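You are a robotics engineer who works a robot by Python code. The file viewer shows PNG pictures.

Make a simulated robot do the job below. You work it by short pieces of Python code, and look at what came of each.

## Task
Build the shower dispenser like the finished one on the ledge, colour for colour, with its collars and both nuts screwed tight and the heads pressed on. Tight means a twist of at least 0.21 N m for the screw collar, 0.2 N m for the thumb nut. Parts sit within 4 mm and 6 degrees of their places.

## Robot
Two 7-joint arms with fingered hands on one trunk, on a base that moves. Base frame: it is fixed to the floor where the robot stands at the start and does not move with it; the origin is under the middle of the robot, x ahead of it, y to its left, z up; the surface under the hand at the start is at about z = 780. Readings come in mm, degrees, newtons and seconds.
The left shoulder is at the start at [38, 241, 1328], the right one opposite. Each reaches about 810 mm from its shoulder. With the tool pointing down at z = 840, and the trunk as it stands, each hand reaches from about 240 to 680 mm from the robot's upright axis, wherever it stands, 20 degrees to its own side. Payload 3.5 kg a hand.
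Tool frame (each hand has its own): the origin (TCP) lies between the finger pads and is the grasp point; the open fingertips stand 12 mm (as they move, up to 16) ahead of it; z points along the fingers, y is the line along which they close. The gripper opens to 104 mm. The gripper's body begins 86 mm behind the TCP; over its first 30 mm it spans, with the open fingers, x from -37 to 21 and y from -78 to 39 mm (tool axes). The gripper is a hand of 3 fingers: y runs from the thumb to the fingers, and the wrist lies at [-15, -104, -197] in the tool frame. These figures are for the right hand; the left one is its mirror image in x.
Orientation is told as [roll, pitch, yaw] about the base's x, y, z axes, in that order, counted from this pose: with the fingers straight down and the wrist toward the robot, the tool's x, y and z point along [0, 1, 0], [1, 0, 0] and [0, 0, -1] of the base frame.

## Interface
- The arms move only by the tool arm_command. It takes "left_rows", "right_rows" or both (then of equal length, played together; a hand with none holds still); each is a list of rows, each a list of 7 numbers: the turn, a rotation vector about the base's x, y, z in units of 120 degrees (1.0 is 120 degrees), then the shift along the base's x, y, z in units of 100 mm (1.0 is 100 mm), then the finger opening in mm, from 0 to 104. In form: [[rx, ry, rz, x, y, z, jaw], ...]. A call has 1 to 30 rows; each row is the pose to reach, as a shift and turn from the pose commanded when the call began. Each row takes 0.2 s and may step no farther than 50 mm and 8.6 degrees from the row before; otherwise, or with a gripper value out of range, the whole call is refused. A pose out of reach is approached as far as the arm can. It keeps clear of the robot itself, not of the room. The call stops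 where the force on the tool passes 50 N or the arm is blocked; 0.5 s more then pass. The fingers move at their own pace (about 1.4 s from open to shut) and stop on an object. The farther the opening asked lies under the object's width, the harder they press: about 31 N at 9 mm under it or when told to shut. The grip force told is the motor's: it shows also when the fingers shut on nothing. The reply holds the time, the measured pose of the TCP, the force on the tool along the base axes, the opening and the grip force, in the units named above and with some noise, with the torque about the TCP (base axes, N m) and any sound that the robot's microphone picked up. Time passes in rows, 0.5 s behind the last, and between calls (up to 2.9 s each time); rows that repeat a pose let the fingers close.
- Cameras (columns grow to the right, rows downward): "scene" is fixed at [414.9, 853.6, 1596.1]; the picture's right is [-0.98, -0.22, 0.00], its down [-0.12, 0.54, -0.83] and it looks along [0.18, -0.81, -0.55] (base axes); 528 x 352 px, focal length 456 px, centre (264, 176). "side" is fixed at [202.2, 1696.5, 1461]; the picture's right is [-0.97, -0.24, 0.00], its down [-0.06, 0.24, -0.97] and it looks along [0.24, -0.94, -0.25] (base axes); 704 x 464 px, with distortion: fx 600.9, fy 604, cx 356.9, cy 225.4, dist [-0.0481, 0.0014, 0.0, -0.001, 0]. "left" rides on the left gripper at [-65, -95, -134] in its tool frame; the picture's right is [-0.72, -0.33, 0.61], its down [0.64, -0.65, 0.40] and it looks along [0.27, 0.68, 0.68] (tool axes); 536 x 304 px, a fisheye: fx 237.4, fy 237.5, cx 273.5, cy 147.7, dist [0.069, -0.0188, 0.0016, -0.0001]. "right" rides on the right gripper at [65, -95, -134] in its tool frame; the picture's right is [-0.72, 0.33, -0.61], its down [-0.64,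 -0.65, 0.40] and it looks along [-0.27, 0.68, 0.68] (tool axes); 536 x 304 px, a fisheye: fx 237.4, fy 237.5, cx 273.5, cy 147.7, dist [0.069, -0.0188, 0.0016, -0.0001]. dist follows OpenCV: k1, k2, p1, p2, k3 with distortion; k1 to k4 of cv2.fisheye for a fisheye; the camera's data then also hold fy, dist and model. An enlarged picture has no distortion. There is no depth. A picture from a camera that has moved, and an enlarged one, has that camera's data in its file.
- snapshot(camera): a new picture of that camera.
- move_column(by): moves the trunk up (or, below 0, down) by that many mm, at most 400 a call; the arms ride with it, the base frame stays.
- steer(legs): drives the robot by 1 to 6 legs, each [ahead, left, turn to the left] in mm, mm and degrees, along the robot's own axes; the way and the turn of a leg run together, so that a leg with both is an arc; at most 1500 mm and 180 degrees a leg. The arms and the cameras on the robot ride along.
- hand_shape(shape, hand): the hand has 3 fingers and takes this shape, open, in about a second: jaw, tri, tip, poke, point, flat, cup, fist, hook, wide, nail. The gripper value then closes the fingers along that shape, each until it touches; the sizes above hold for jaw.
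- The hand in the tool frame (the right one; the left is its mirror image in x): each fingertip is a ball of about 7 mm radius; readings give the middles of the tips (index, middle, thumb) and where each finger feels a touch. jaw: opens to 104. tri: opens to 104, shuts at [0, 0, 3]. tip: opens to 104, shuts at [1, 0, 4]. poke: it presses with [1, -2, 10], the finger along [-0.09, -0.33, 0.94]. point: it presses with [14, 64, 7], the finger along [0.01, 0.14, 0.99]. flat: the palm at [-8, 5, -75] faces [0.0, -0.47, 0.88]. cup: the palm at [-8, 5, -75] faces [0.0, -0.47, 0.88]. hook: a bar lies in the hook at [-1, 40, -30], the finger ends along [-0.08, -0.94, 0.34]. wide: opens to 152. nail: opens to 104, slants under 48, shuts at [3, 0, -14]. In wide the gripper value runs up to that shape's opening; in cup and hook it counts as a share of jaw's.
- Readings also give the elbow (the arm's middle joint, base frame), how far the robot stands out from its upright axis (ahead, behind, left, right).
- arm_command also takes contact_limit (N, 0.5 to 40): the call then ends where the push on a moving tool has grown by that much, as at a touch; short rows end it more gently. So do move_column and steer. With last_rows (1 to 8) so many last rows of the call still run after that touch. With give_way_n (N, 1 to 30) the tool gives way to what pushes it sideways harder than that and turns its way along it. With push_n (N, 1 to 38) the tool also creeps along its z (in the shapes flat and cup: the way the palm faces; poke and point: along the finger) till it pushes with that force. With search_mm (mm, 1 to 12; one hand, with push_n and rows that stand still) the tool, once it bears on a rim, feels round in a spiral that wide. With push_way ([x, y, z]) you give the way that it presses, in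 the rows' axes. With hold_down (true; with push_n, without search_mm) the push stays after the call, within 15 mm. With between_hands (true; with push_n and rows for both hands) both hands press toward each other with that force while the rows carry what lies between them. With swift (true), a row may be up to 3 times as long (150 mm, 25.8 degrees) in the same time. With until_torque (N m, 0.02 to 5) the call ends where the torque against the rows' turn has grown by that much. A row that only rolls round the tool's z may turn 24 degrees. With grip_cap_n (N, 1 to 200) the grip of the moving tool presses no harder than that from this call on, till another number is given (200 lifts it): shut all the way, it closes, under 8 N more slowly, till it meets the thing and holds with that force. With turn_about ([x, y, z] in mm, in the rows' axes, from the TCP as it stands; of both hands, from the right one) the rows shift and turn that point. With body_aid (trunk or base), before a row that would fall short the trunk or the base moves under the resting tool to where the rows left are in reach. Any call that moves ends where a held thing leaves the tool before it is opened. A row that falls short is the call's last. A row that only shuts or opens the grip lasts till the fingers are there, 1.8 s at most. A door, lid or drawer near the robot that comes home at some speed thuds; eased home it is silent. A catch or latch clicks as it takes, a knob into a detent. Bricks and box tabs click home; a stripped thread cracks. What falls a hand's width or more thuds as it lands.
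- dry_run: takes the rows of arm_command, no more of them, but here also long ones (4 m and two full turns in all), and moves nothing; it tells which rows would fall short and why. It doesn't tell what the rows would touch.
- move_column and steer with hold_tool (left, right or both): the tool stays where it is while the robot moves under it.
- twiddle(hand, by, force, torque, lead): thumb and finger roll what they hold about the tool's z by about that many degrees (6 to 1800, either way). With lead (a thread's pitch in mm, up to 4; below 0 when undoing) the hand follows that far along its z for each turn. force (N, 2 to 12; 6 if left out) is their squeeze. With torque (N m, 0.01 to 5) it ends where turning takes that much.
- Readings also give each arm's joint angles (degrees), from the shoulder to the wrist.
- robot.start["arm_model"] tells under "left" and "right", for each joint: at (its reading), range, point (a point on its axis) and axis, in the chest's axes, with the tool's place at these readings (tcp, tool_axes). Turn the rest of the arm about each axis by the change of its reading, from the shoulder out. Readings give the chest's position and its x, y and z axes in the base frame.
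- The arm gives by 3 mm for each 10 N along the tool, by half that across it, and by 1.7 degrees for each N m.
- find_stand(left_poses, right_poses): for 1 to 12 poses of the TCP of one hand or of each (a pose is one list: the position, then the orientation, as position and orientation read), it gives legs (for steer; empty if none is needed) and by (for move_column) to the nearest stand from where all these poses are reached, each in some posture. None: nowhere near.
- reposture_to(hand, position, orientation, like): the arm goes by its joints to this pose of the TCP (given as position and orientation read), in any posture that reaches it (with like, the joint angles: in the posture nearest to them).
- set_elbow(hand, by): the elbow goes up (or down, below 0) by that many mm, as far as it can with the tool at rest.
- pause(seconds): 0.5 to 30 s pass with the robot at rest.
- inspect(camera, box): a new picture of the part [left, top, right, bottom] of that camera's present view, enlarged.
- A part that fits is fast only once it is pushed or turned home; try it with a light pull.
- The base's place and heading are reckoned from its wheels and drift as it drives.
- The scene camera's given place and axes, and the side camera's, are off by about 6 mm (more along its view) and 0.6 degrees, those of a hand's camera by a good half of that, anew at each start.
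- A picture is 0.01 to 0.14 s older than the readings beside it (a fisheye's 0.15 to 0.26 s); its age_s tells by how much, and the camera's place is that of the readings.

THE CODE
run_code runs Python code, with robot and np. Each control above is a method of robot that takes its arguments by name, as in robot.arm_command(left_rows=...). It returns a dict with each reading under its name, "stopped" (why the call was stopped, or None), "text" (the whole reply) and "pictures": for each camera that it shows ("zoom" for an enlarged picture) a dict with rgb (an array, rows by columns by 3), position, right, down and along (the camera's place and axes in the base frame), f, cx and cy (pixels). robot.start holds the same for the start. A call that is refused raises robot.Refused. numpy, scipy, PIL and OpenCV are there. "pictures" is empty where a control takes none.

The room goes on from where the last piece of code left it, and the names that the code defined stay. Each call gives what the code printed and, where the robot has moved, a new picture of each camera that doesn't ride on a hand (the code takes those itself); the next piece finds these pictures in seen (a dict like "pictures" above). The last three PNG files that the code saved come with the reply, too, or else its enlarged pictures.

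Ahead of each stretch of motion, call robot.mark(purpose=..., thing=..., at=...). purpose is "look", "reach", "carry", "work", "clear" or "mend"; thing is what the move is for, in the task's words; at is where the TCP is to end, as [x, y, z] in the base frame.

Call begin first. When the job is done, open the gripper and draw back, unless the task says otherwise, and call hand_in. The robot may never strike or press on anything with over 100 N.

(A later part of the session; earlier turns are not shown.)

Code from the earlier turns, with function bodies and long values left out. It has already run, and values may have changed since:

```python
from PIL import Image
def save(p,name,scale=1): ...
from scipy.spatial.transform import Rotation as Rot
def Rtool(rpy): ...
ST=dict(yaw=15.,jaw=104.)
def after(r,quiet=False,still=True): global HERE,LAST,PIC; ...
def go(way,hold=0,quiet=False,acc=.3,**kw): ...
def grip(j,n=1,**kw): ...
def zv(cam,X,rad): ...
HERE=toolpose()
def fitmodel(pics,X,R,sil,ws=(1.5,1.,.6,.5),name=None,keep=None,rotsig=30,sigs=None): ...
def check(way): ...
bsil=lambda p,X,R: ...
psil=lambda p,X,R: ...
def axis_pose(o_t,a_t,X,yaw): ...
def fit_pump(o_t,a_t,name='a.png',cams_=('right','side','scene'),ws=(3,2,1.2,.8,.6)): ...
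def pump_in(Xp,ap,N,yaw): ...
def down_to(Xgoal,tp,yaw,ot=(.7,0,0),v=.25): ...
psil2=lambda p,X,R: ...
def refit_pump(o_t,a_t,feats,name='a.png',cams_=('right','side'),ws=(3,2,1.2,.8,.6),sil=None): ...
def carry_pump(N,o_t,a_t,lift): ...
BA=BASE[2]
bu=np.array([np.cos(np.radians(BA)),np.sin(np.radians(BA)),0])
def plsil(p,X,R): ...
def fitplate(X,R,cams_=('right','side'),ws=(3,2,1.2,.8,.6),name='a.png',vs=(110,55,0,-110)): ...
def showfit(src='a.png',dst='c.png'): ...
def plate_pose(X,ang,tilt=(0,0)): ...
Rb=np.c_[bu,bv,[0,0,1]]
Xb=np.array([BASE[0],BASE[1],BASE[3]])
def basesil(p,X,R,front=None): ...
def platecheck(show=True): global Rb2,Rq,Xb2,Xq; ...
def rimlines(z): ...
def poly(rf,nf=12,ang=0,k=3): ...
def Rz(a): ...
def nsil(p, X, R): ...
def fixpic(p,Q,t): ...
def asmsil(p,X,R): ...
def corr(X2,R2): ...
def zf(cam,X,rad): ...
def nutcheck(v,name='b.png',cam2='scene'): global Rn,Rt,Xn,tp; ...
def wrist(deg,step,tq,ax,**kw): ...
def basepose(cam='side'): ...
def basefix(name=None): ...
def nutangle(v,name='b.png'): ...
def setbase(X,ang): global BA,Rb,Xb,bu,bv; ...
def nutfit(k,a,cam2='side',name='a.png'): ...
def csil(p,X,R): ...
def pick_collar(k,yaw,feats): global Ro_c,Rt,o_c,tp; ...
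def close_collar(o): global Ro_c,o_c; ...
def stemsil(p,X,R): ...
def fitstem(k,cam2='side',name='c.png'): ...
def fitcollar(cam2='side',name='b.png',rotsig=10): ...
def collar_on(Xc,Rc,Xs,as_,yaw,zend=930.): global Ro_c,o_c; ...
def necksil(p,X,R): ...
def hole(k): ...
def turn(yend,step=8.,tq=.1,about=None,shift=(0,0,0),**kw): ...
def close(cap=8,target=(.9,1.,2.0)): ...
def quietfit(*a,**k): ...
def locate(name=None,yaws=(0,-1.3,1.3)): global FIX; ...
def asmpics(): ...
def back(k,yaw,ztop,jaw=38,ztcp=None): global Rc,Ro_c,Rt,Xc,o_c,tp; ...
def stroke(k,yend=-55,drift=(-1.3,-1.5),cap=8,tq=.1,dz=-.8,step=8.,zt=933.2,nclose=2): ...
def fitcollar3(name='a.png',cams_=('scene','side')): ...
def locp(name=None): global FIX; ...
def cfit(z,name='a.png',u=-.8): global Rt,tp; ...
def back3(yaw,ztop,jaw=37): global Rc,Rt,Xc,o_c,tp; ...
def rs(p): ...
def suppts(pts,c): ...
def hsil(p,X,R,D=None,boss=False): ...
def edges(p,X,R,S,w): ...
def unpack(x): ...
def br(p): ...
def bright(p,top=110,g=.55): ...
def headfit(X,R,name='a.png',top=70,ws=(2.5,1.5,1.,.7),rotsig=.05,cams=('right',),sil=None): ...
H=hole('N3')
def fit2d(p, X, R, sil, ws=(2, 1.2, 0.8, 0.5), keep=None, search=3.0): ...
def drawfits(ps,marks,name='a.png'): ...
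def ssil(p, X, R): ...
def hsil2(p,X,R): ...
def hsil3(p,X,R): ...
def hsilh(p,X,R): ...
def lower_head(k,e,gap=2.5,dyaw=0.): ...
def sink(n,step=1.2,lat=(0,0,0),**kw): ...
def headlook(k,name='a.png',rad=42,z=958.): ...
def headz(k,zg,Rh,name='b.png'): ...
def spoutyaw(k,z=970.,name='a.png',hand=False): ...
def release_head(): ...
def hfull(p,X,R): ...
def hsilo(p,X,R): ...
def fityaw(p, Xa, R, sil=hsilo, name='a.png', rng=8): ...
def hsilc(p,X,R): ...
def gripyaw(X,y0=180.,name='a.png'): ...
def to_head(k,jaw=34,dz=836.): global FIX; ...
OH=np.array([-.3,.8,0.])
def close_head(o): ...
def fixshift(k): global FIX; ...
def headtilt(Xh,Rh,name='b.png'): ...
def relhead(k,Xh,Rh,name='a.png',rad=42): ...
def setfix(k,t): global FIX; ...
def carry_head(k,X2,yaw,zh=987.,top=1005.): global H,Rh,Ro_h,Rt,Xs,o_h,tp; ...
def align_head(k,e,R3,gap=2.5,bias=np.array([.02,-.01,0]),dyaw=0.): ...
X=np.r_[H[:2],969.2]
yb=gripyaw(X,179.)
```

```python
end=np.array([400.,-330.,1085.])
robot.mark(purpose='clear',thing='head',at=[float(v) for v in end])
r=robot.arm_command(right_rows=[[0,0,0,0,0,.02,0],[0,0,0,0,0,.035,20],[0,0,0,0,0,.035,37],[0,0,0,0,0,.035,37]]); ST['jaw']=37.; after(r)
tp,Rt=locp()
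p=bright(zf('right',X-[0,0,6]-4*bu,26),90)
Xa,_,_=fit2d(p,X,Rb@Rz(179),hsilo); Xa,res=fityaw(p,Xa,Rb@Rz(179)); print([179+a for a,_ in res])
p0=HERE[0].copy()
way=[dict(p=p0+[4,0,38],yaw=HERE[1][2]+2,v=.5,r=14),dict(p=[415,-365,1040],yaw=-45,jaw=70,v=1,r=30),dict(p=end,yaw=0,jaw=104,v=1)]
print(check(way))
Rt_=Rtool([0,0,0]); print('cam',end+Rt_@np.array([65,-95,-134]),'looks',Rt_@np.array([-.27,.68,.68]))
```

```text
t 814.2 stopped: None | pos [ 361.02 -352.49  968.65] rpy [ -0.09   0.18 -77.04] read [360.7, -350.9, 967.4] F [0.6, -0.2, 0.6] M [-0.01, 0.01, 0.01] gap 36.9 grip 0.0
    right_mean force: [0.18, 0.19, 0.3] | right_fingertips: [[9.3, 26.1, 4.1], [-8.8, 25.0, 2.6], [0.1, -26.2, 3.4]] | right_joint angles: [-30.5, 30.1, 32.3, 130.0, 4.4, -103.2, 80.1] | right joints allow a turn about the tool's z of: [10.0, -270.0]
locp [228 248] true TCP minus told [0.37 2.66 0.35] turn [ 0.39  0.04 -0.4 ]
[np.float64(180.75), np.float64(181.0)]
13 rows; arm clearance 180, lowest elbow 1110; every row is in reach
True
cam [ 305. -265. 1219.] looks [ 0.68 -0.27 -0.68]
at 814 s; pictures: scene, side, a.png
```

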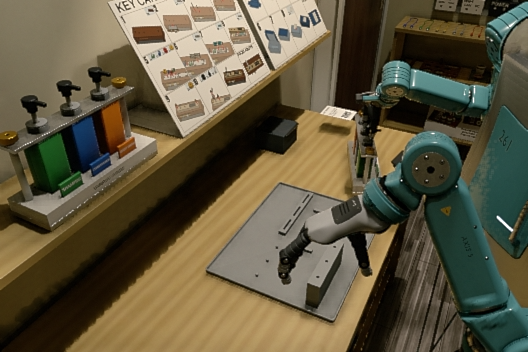

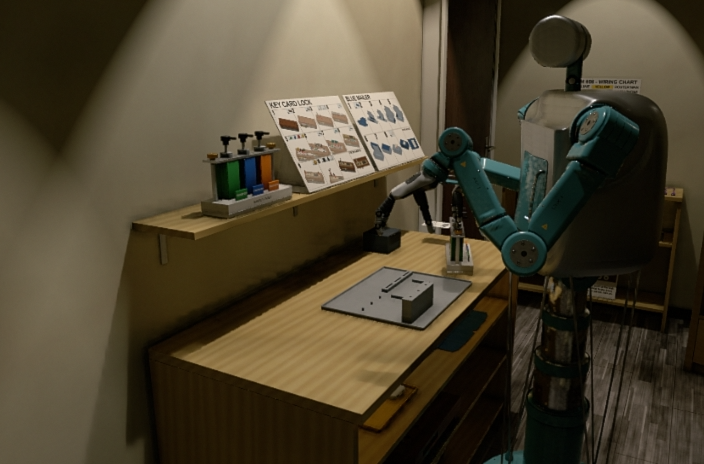

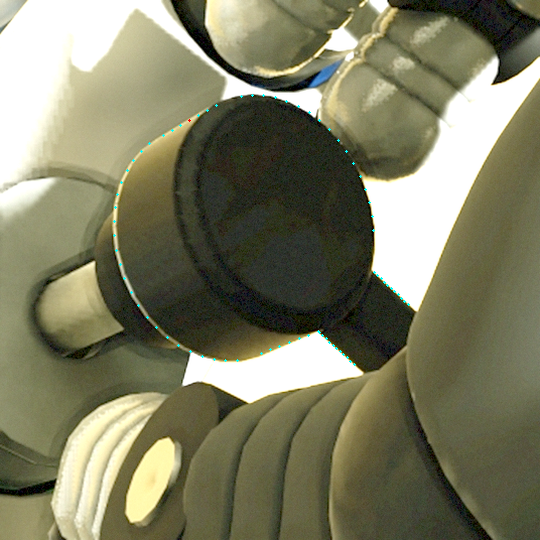

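```python
end=np.array([300.,-510.,1085.])
robot.mark(purpose='clear',thing='shower dispenser',at=[float(v) for v in end])
way=[dict(p=p0+[3,0,40],yaw=HERE[1][2]+2,v=.5,r=14),dict(p=[365,-420,1055],yaw=-42,jaw=70,v=1,r=35),dict(p=end,yaw=0,jaw=104,v=1)]
if check(way):
    r=go(way,hold=1,grip_cap_n=200)
    FIX={}
    pa=zv('right',Xb+[0,0,85],175); save(bright(pa,200,.8),'a.png',2)
    save(PIC,'b.png',2)
```

```text
13 rows; arm clearance 180, lowest elbow 1110; every row is in reach
t 817.5 stopped: None | pos [ 300.18 -510.42 1083.84] rpy [-0.11  0.03 -0.35] read [301.0, -509.4, 1084.8] F [-0.1, 0.3, -0.1] M [0.02, -0.02, 0.02] gap 102.1 grip 0.0
    right_fingertips: [[8.9, 57.6, 2.6], [-8.2, 58.5, 4.1], [0.3, -60.1, 2.4]] | right_joint angles: [-48.6, 35.2, 87.2, 97.6, 81.3, -82.1, -34.4] | right joints allow a turn about the tool's z of: [120.0, -100.0]
at 817 s; pictures: scene, side, a.png, b.png
```

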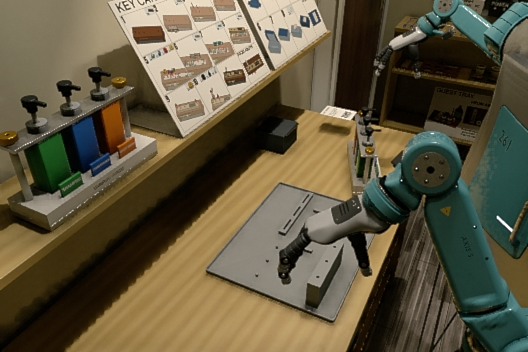

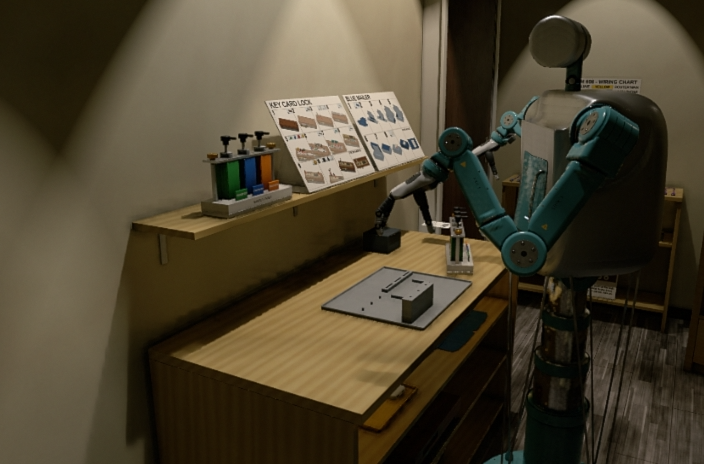

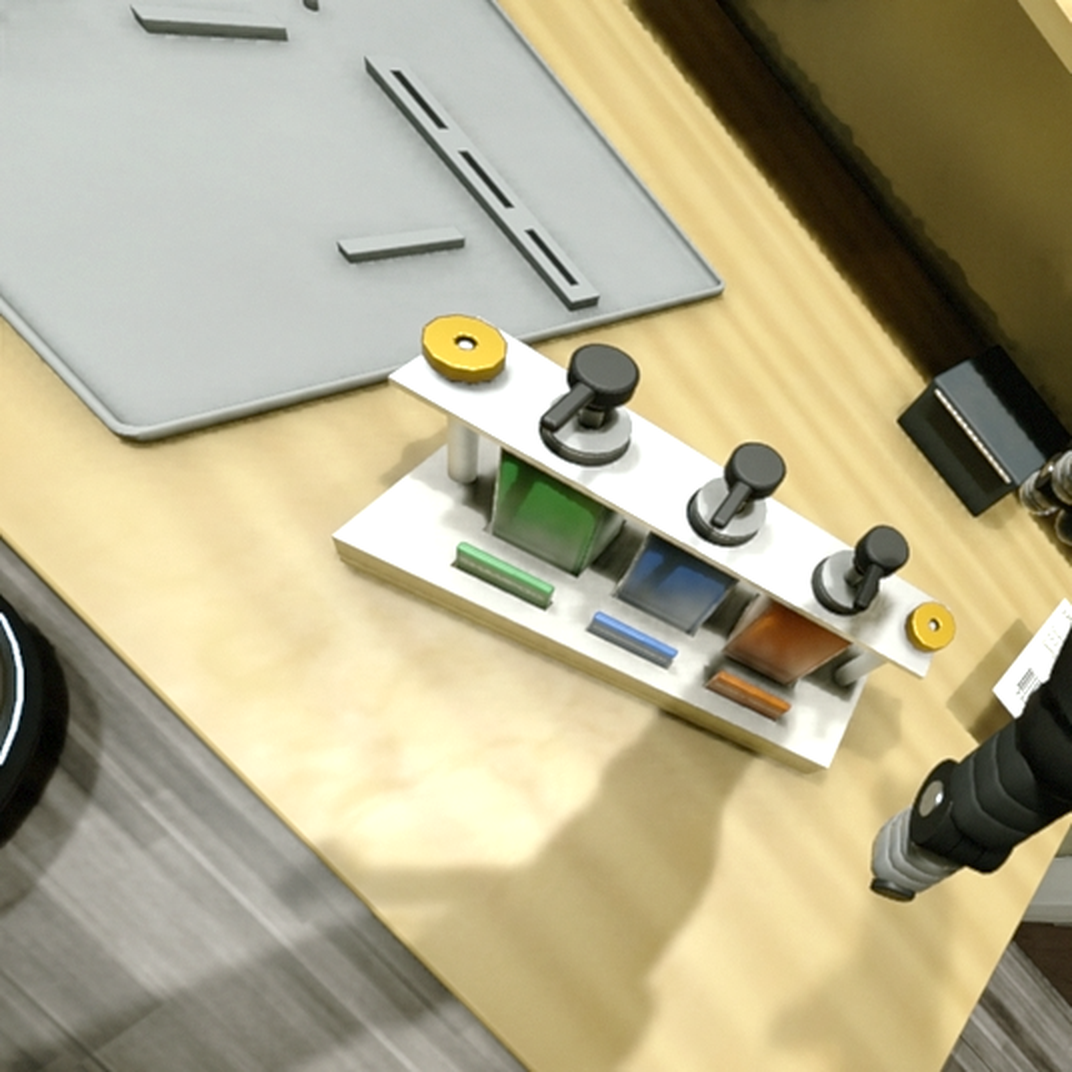

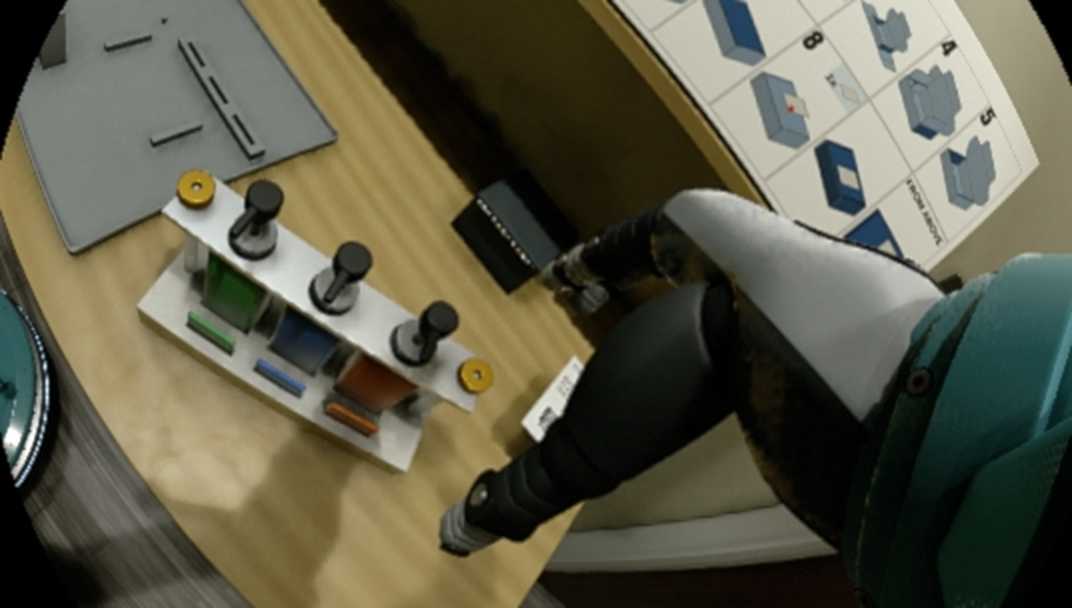

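```python
tp,Rt=locp()
out=[]
for k in ('N1','N2','N3'):
    X=np.r_[hole(k)[:2],969.2]; p=bright(zf('right',X-[0,0,6]-10*bu,30),150)
    Xa,_,_=fit2d(p,X,Rb@Rz(180),hsil)
    X4,R4=fitmodel([p],Xa,Rb@Rz(180),hsil,ws=(1.5,1,.7,.5,.5),rotsig=4,name='c.png'); out.append(np.array(Image.open('c.png')))
    print(k,(Xa-X)@Rb,Rot.from_matrix(Rb.T@R4).as_euler('xyz',degrees=True))
Image.fromarray(np.hstack(out)).save('a.png')
s1=robot.inspect(camera='scene',box=[0,55,170,235])['pictures']['zoom']; s2=robot.inspect(camera='side',box=[425,200,495,280])['pictures']['zoom']
def rsz(p,h=620):
    a=Image.fromarray(bright(p,200,.8)['rgb'].astype(np.uint8)); return np.array(a.resize((int(a.width*h/a.height),h),Image.LANCZOS))
Image.fromarray(np.hstack([rsz(s1),rsz(s2)])).save('b.png')
import os
fs=sorted(os.listdir('.')); print(len(fs),fs[:5],fs[-12:])
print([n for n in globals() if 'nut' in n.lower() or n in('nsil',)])
```

```text
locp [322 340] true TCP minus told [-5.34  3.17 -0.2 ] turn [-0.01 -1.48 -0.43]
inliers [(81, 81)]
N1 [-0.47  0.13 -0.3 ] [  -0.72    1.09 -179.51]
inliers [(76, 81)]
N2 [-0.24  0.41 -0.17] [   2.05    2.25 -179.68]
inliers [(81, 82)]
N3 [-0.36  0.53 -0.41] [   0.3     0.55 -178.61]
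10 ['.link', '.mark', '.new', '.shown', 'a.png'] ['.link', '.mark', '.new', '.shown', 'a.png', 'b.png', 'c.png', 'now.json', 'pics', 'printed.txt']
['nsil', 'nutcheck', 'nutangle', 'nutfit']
at 817 s; pictures: c.png, a.png, b.png
```

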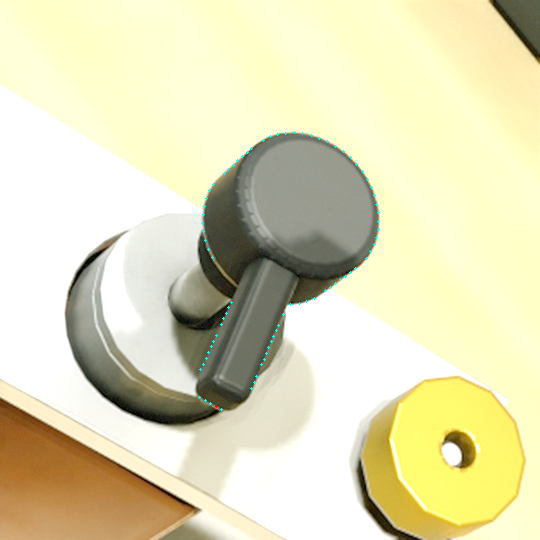

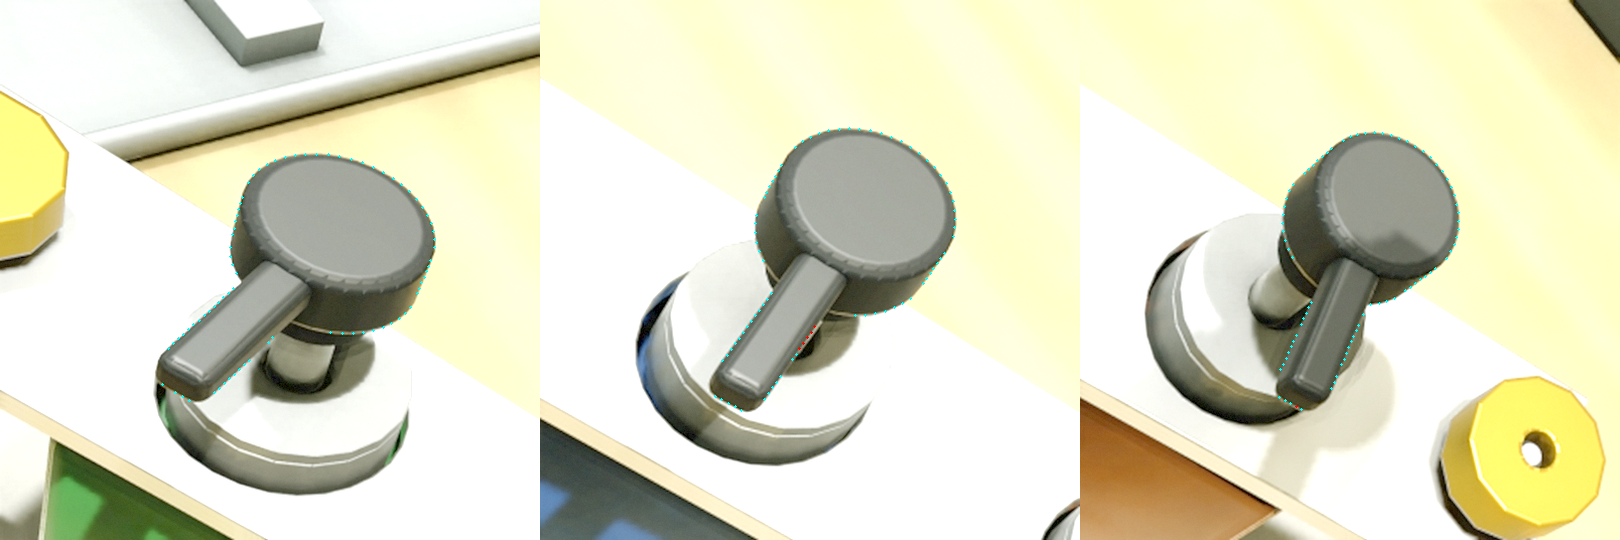

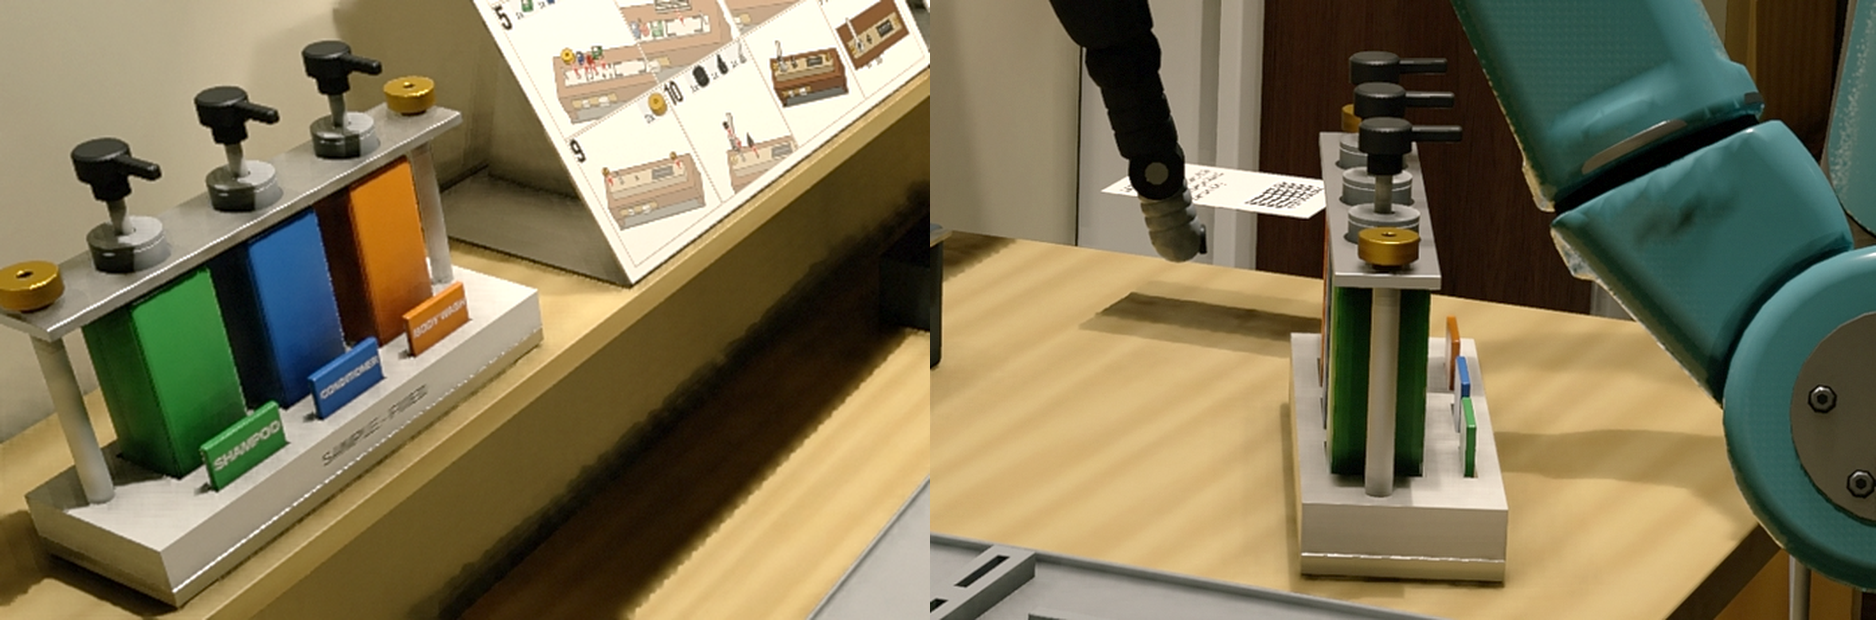

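```python
XN=Xb+Rb@np.array([0,119,98+21.3])
an=nutangle(119); 
yn=min([an+30*i for i in range(-1,3)],key=lambda y:abs(y-(BA+10))); print('yaw',yn)
goal=XN+[0,0,1.6]-np.array([0.,2.,1.5]); p0=HERE[0].copy()
way=[dict(p=[335,-400,1045],yaw=yn*.5,jaw=70,v=1,r=40),dict(p=goal+[0,0,80],yaw=yn,jaw=40,v=.9,r=20),dict(p=goal+[0,0,22],yaw=yn,jaw=38,v=.6)]
if check(way):
    robot.mark(purpose='reach',thing='thumb nut',at=[float(v) for v in XN+[0,0,1.5]])
    r=go(way,hold=1); tp,Rt=locp(); a_=nutfit('T1',an,cam2='side'); print('true tcp - nut',(tp-XN)@Rb)
    ps=headlook('N1',name='c.png',rad=80,z=945.)
```

```text
nut angle in the base frame 9.5 0.9166666666666666 [0.34 0.49 0.  ] axis in tool [206.8   53.14 152.05]
yaw 9.53795104420083
10 rows; arm clearance 167, lowest elbow 1117; every row is in reach
t 819.9 stopped: None | pos [ 352.62 -301.66  954.61] rpy [ 0.18 -0.04  9.55] read [352.5, -302.7, 955.1] F [-0.5, -0.3, 1.3] M [0.01, 0.01, -0.01] gap 38.1 grip 0.3
    right_fingertips: [[9.0, 25.7, 3.4], [-8.0, 26.8, 3.8], [0.1, -27.1, 2.4]] | right_joint angles: [-40.5, 18.4, 51.3, 125.7, 56.8, -66.7, -21.2] | right joints allow a turn about the tool's z of: [70.0, -200.0]
locp [151 170] true TCP minus told [-1.36  1.97  2.6 ] turn [ 0.35 -0.04 -0.17]
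inliers [(69, 72), (81, 81)]
nut [-0.34 -0.19  8.72] [0.24 0.81 0.38] in tool [-1.79  3.26 24.44]
true tcp - nut [-3.13  2.25 24.63]
at 820 s; pictures: scene, side, b.png, a.png, c.png
```

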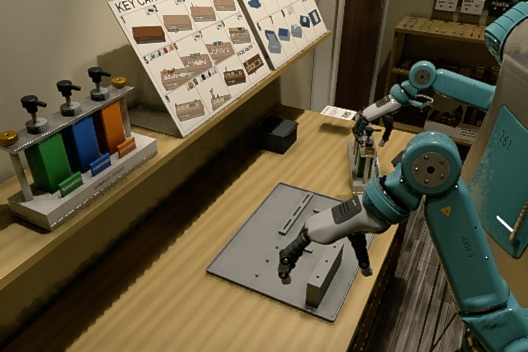

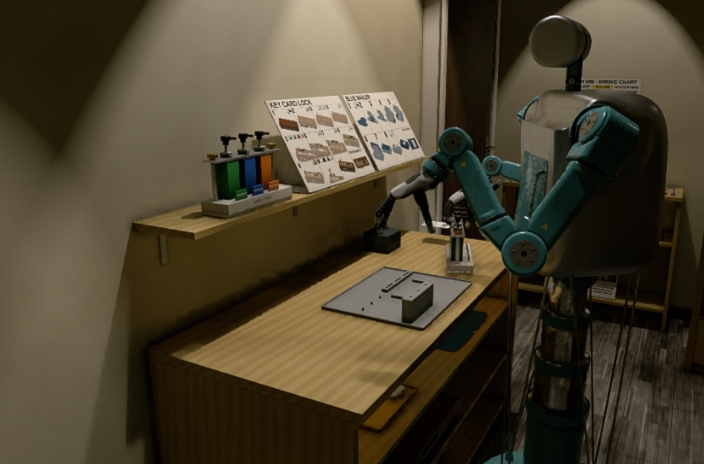

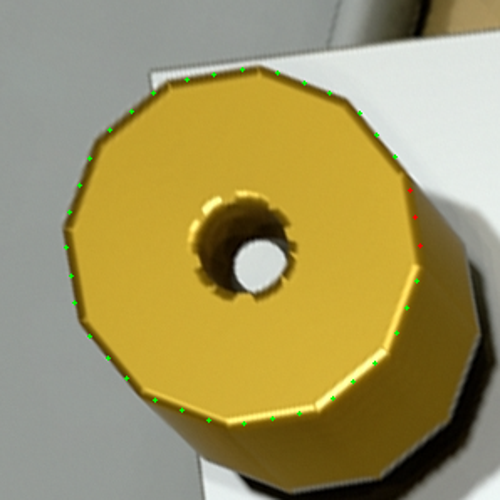

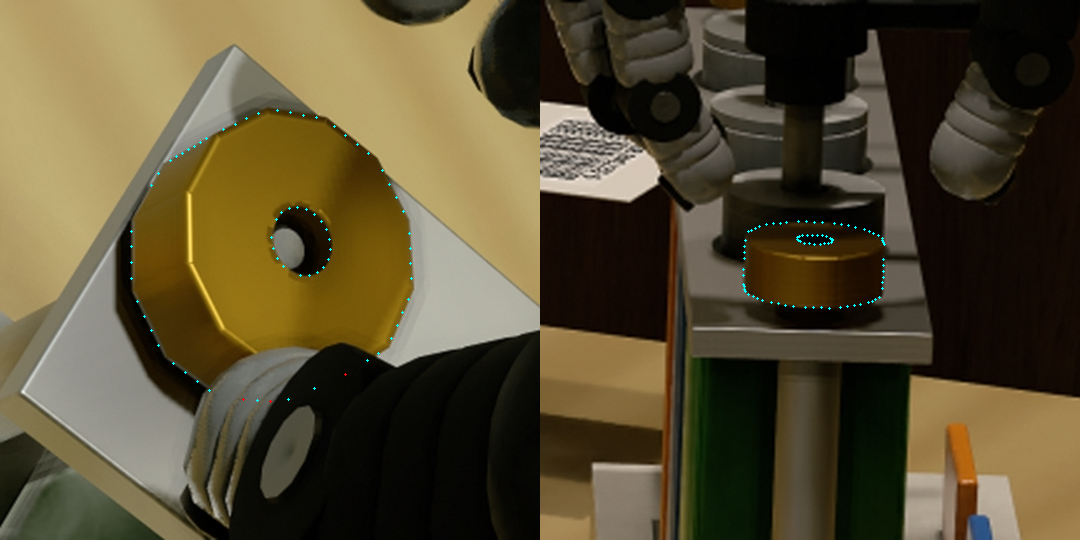

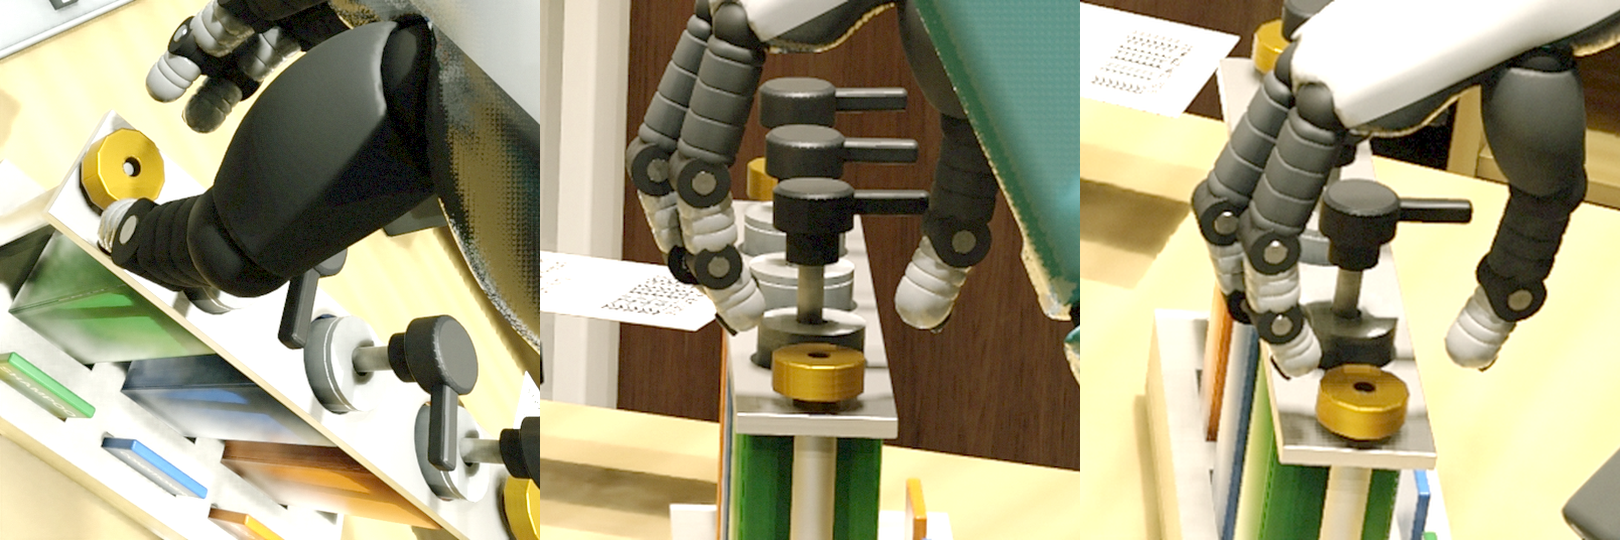

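```python
d=Rt@(np.array([-1.79,3.26,24.44])-np.array([.5,.5,1.8])); p=HERE[0]+d
r=go([dict(p=p+[0,0,12],yaw=9.,v=.35,r=4),dict(p=p,v=.16)],hold=1)
tp,Rt=locp(); a_=nutfit('T1',8.7,cam2='side'); print('true tcp - nut',(tp-XN)@Rb)
```

```text
t 820.9 stopped: None | pos [ 356.2  -303.43  931.47] rpy [-0.33 -0.09  9.04] read [356.3, -303.7, 931.5] F [-0.3, 0.0, -0.9] M [0.02, -0.02, -0.01] gap 38.1 grip 0.1
    right_fingertips: [[9.0, 25.7, 3.4], [-8.0, 26.8, 3.8], [0.1, -27.1, 2.4]] | right_joint angles: [-39.0, 17.6, 48.5, 122.3, 54.3, -63.7, -22.9] | right joints allow a turn about the tool's z of: [50.0, -200.0]
locp [112 121] true TCP minus told [-0.04  1.34  3.09] turn [ 0.02 -0.03 -0.31]
inliers [(76, 76), (80, 80)]
nut [-0.22 -0.09  9.09] [0.13 0.8  0.34] in tool [ 1.59 -1.26  1.82]
true tcp - nut [ 1.43 -0.75  1.98]
at 821 s; pictures: scene, side, a.png
```

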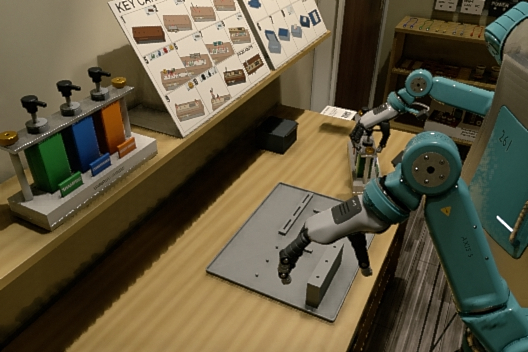

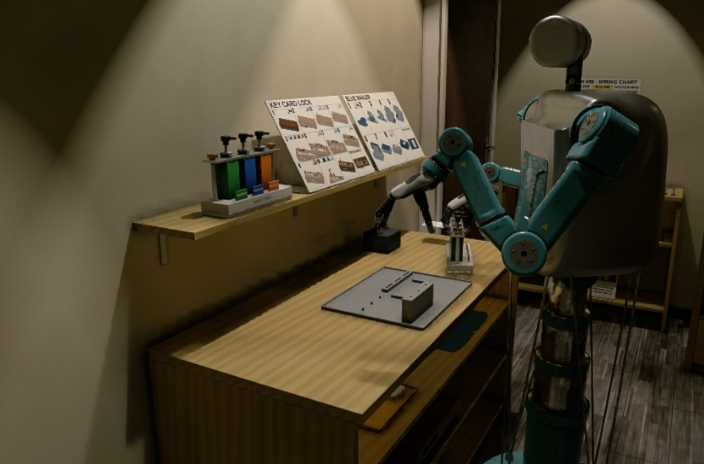

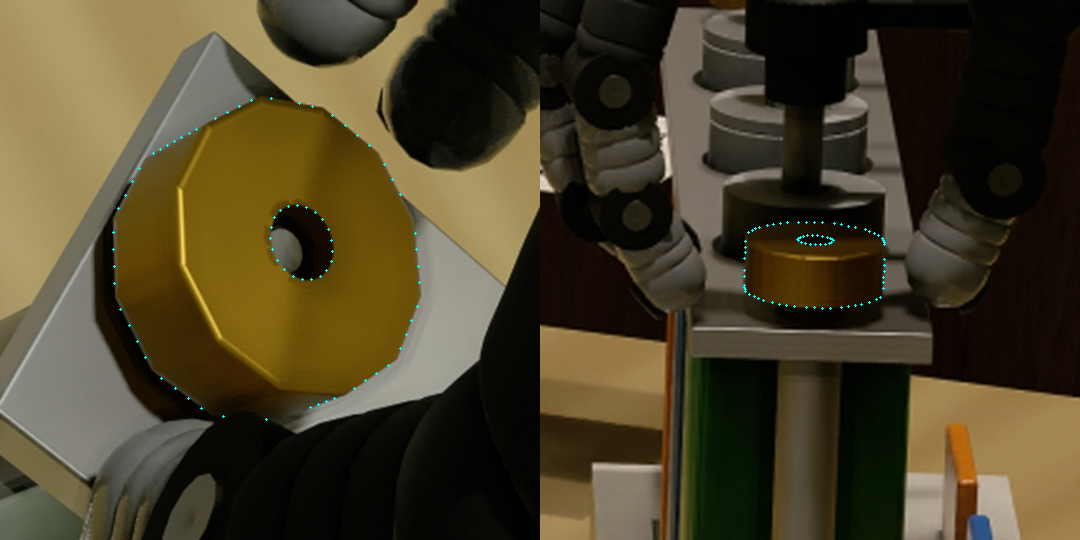

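```python
robot.mark(purpose='work',thing='thumb nut',at=[float(v) for v in XN+[0,0,1.5]])
d=Rt@np.array([.8,-1.3,0])
r=robot.arm_command(right_rows=[[0,0,0,*(d/100),0]]*4,grip_cap_n=24); ST['jaw']=0.; after(r)
if np.linalg.norm(r['right_force'])<5 and all(t is not None for t in r['right_touch']):
    r=turn(HERE[1][2]-22,step=2.,tq=.25,about=Rt@np.array([.6,.2,2.])); print(r['right_touch'],r['right_moment'],[l for l in r['text'].split('\n') if 'heard' in l])
    tp,Rt=locp(); a_=nutfit('T1',9.-3,cam2='side')
```

```text
t 822.2 stopped: None | pos [ 355.49 -302.25  932.42] rpy [-0.28 -0.15  9.03] read [355.0, -303.0, 932.8] F [-0.4, 0.6, 0.3] M [-0.02, 0.01, 0.0] gap 18.7 grip 16.7
    right_mean force: [0.02, -0.05, 0.05] | right_fingertips: [[9.0, 16.0, 4.2], [-9.4, 15.1, 3.5], [0.4, -18.4, 2.3]] | right_touch: [[7.0, 11.5, 3.6], [-6.8, 9.8, 4.2], [-0.3, -12.8, 3.4]] | right_joint angles: [-39.2, 17.4, 48.5, 122.5, 54.3, -63.7, -23.0] | right joints allow a turn about the tool's z of: [50.0, -200.0]
turned 22 F [-3.2, -5.1, 0.5] Mz 0.21 z 932.7 grip 24.5 tips [[9.1, 14.3, 4.4], [-8.9, 11.8, 2.5], [-1.8, -16.7, 2.2]] None
[[8.3, 12.0, 3.9], [-7.0, 8.0, 3.4], [-0.3, -12.9, 2.9]] [0.03, -0.01, 0.21] []
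locp [116 130] true TCP minus told [-0.17  2.69  0.15] turn [ 0.05 -0.01  1.61]
inliers [(68, 72), (62, 69)]
nut [-0.33 -0.21  9.  ] [0.34 0.86 0.31] in tool [ 2.88 -0.09  0.44]
at 825 s; pictures: scene, side, a.png
```

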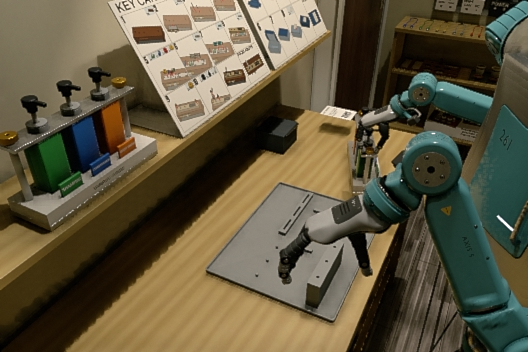

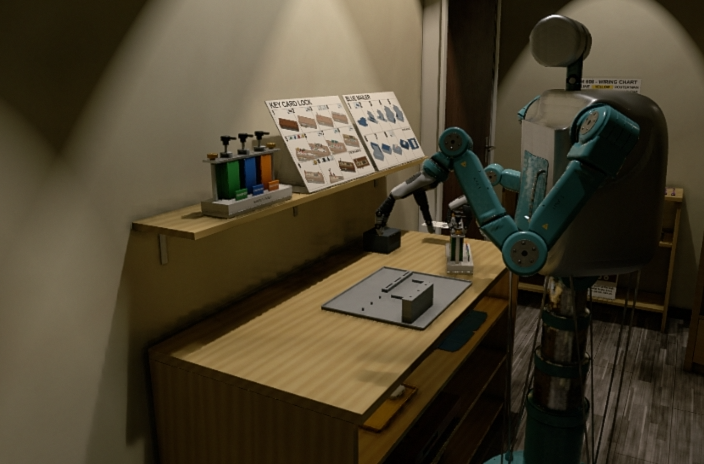

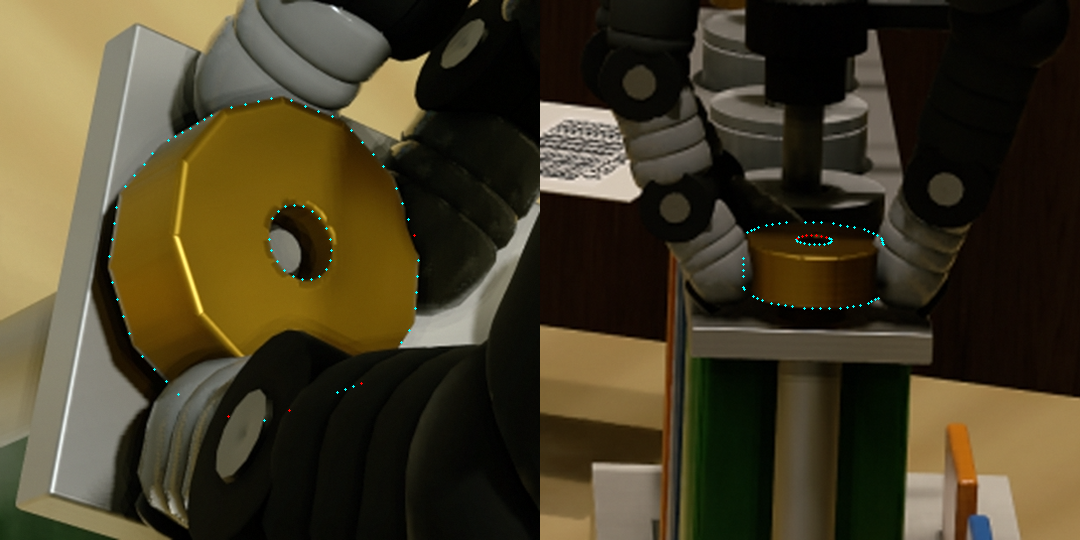

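```python
Ms=[];Fs=[]
for i in range(12):
    s=robot.snapshot(camera='right')
    if 'right_moment' in s: Ms.append(s['right_moment']); Fs.append(s['right_force'])
print(len(Ms),s.get('time'))
if Ms: print(np.mean(Ms,0).round(3).tolist(),np.std(Ms,0).round(3).tolist(),np.mean(Fs,0))
else: print(s['text'])
```

```text
0 None
taken
at 825 s; pictures: none, as the robot has not moved
```

```python
Ms=[];Fs=[]
for i in range(4):
    s=robot.pause(seconds=.5); Ms.append(s['right_moment']); Fs.append(s['right_force'])
print(Ms,Fs); print([l for l in s['text'].split('\n') if 'mean' in l or 'touch' in l or 'right_fingertips' in l])
```

```text
[[0.01, 0.0, 0.23], [0.02, 0.0, 0.21], [0.01, -0.02, 0.24], [0.0, -0.01, 0.26]] [[-4.5, -3.6, 1.1], [-3.9, -4.7, 0.1], [-4.1, -5.0, 0.7], [-4.2, -5.1, 0.0]]
['left_mean force: [0.12, 0.65, 0.13]', 'right_mean force: [-4.15, -4.66, 0.57]', 'right_fingertips: [[8.9, 16.3, 4.2], [-8.9, 11.8, 2.5], [-0.8, -19.3, 3.2]]', 'right_touch: [[6.7, 11.5, 4.6], [-5.9, 8.0, 2.8], [0.1, -14.6, 2.8]]']
at 828 s; pictures: scene, side
```

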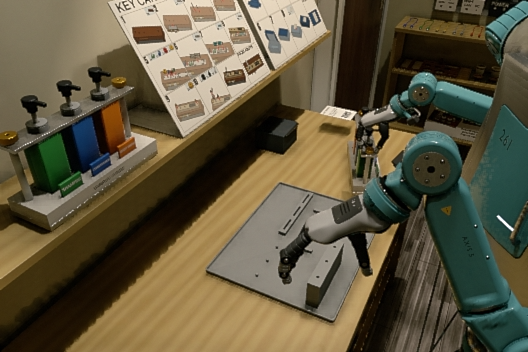

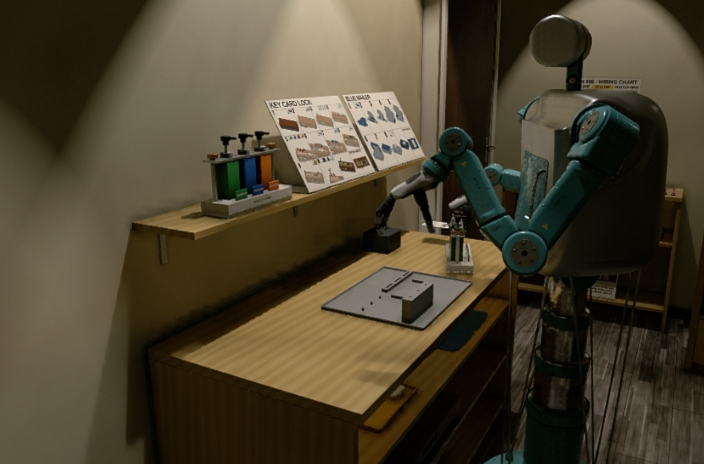

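```python
end=np.array([305.,-330.,1075.])
robot.mark(purpose='clear',thing='thumb nut',at=[float(v) for v in end])
r=grip(40,2)
p0=HERE[0].copy()
way=[dict(p=p0+[0,2,62],yaw=-8,jaw=46,v=.6,r=18),dict(p=end,yaw=0,jaw=104,v=1)]
if check(way):
    r=go(way,hold=1,grip_cap_n=200)
    tp,Rt=locp(); an2=nutangle(119,'c.png'); FIX={}
    pa=zv('right',Xb+[0,0,85],175); save(bright(pa,200,.8),'a.png',2)
    s1=robot.inspect(camera='scene',box=[325,95,425,205])['pictures']['zoom']; s2=robot.inspect(camera='side',box=[425,200,495,280])['pictures']['zoom']
    Image.fromarray(np.hstack([rsz(s1),rsz(s2)])).save('b.png')
```

```text
t 829.9 stopped: None | pos [ 354.78 -307.96  933.04] rpy [ -0.47  -0.22 -12.37] read [355.0, -305.8, 932.0] F [0.4, 0.8, -0.6] M [0.01, -0.01, 0.03] gap 39.9 grip 0.0
    right_mean force: [-0.36, -0.58, 0.09] | right_fingertips: [[8.9, 26.5, 4.6], [-8.9, 26.9, 4.2], [-0.1, -28.0, 2.5]] | right_joint angles: [-37.8, 12.2, 45.4, 128.3, 34.0, -63.9, 2.4] | right joints allow a turn about the tool's z of: [40.0, -220.0]
9 rows; arm clearance 163, lowest elbow 1103; every row is in reach
t 832.3 stopped: None | pos [ 306.32 -325.49 1073.86] rpy [ 0.23 -0.04 -0.46] read [306.6, -325.1, 1074.4] F [0.1, 0.3, 0.0] M [0.01, -0.01, 0.0] gap 97.8 grip 0.1
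    right_fingertips: [[9.1, 57.3, 4.3], [-8.5, 59.0, 4.2], [1.1, -59.1, 2.0]] | right_joint angles: [-49.0, 19.5, 75.8, 140.0, 69.6, -80.1, -5.7] | right joints allow a turn about the tool's z of: [10.0, -160.0]
locp [170 186] true TCP minus told [-1.88  2.67  3.82] turn [ 0.07 -0.07 -0.22]
nut angle in the base frame 9.0 0.9444444444444444 [0.74 0.65 0.  ] axis in tool [ 21.13  49.68 145.29]
at 835 s; pictures: scene, side, c.png, a.png, b.png
```

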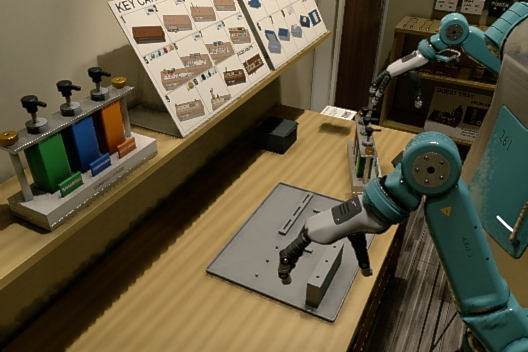

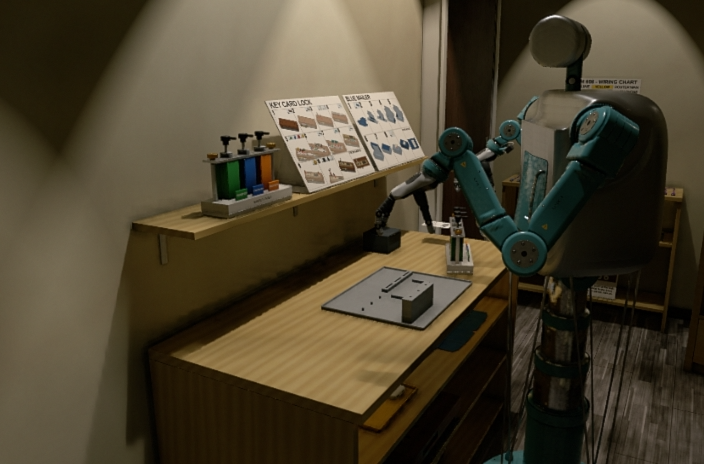

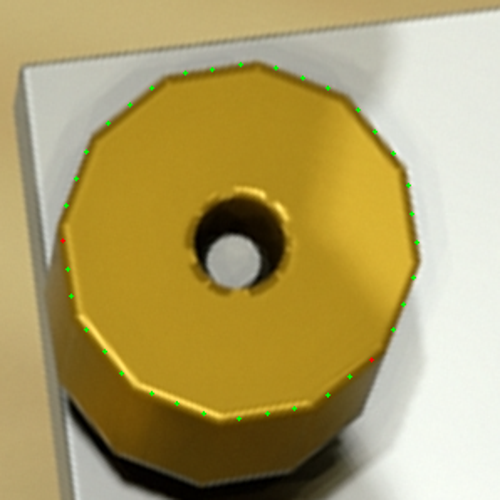

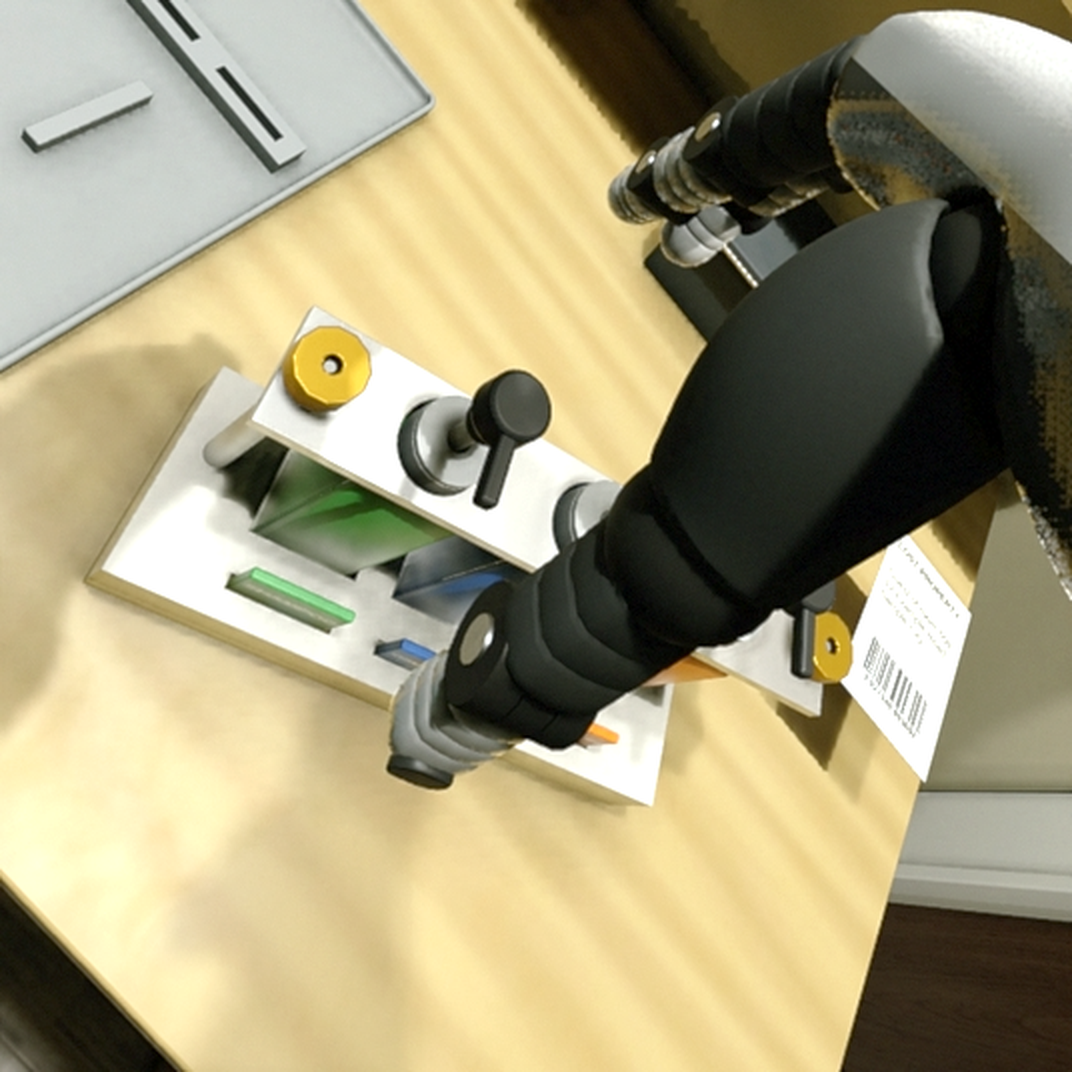

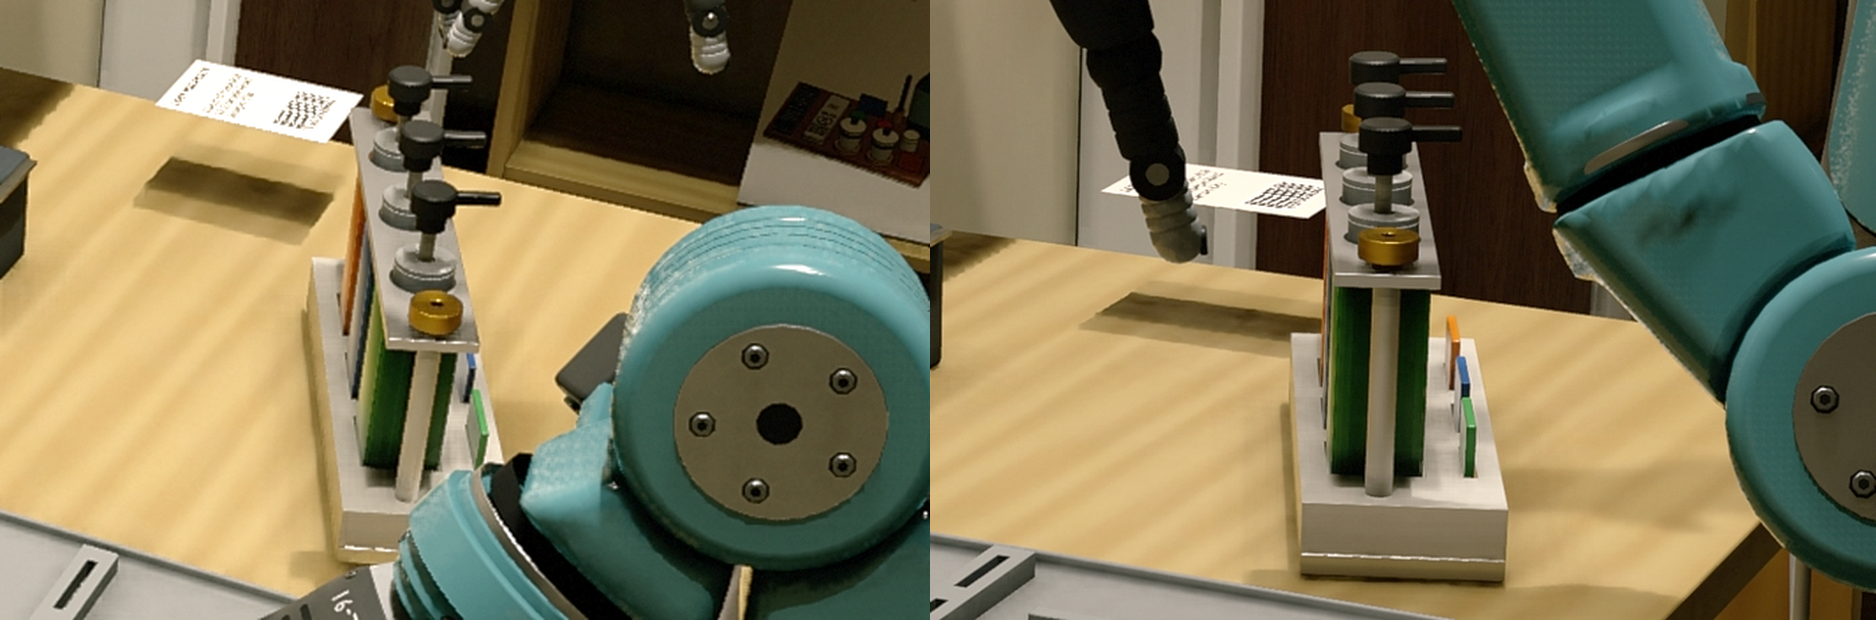

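Request:
hand_in()

```text
Handed in.
```

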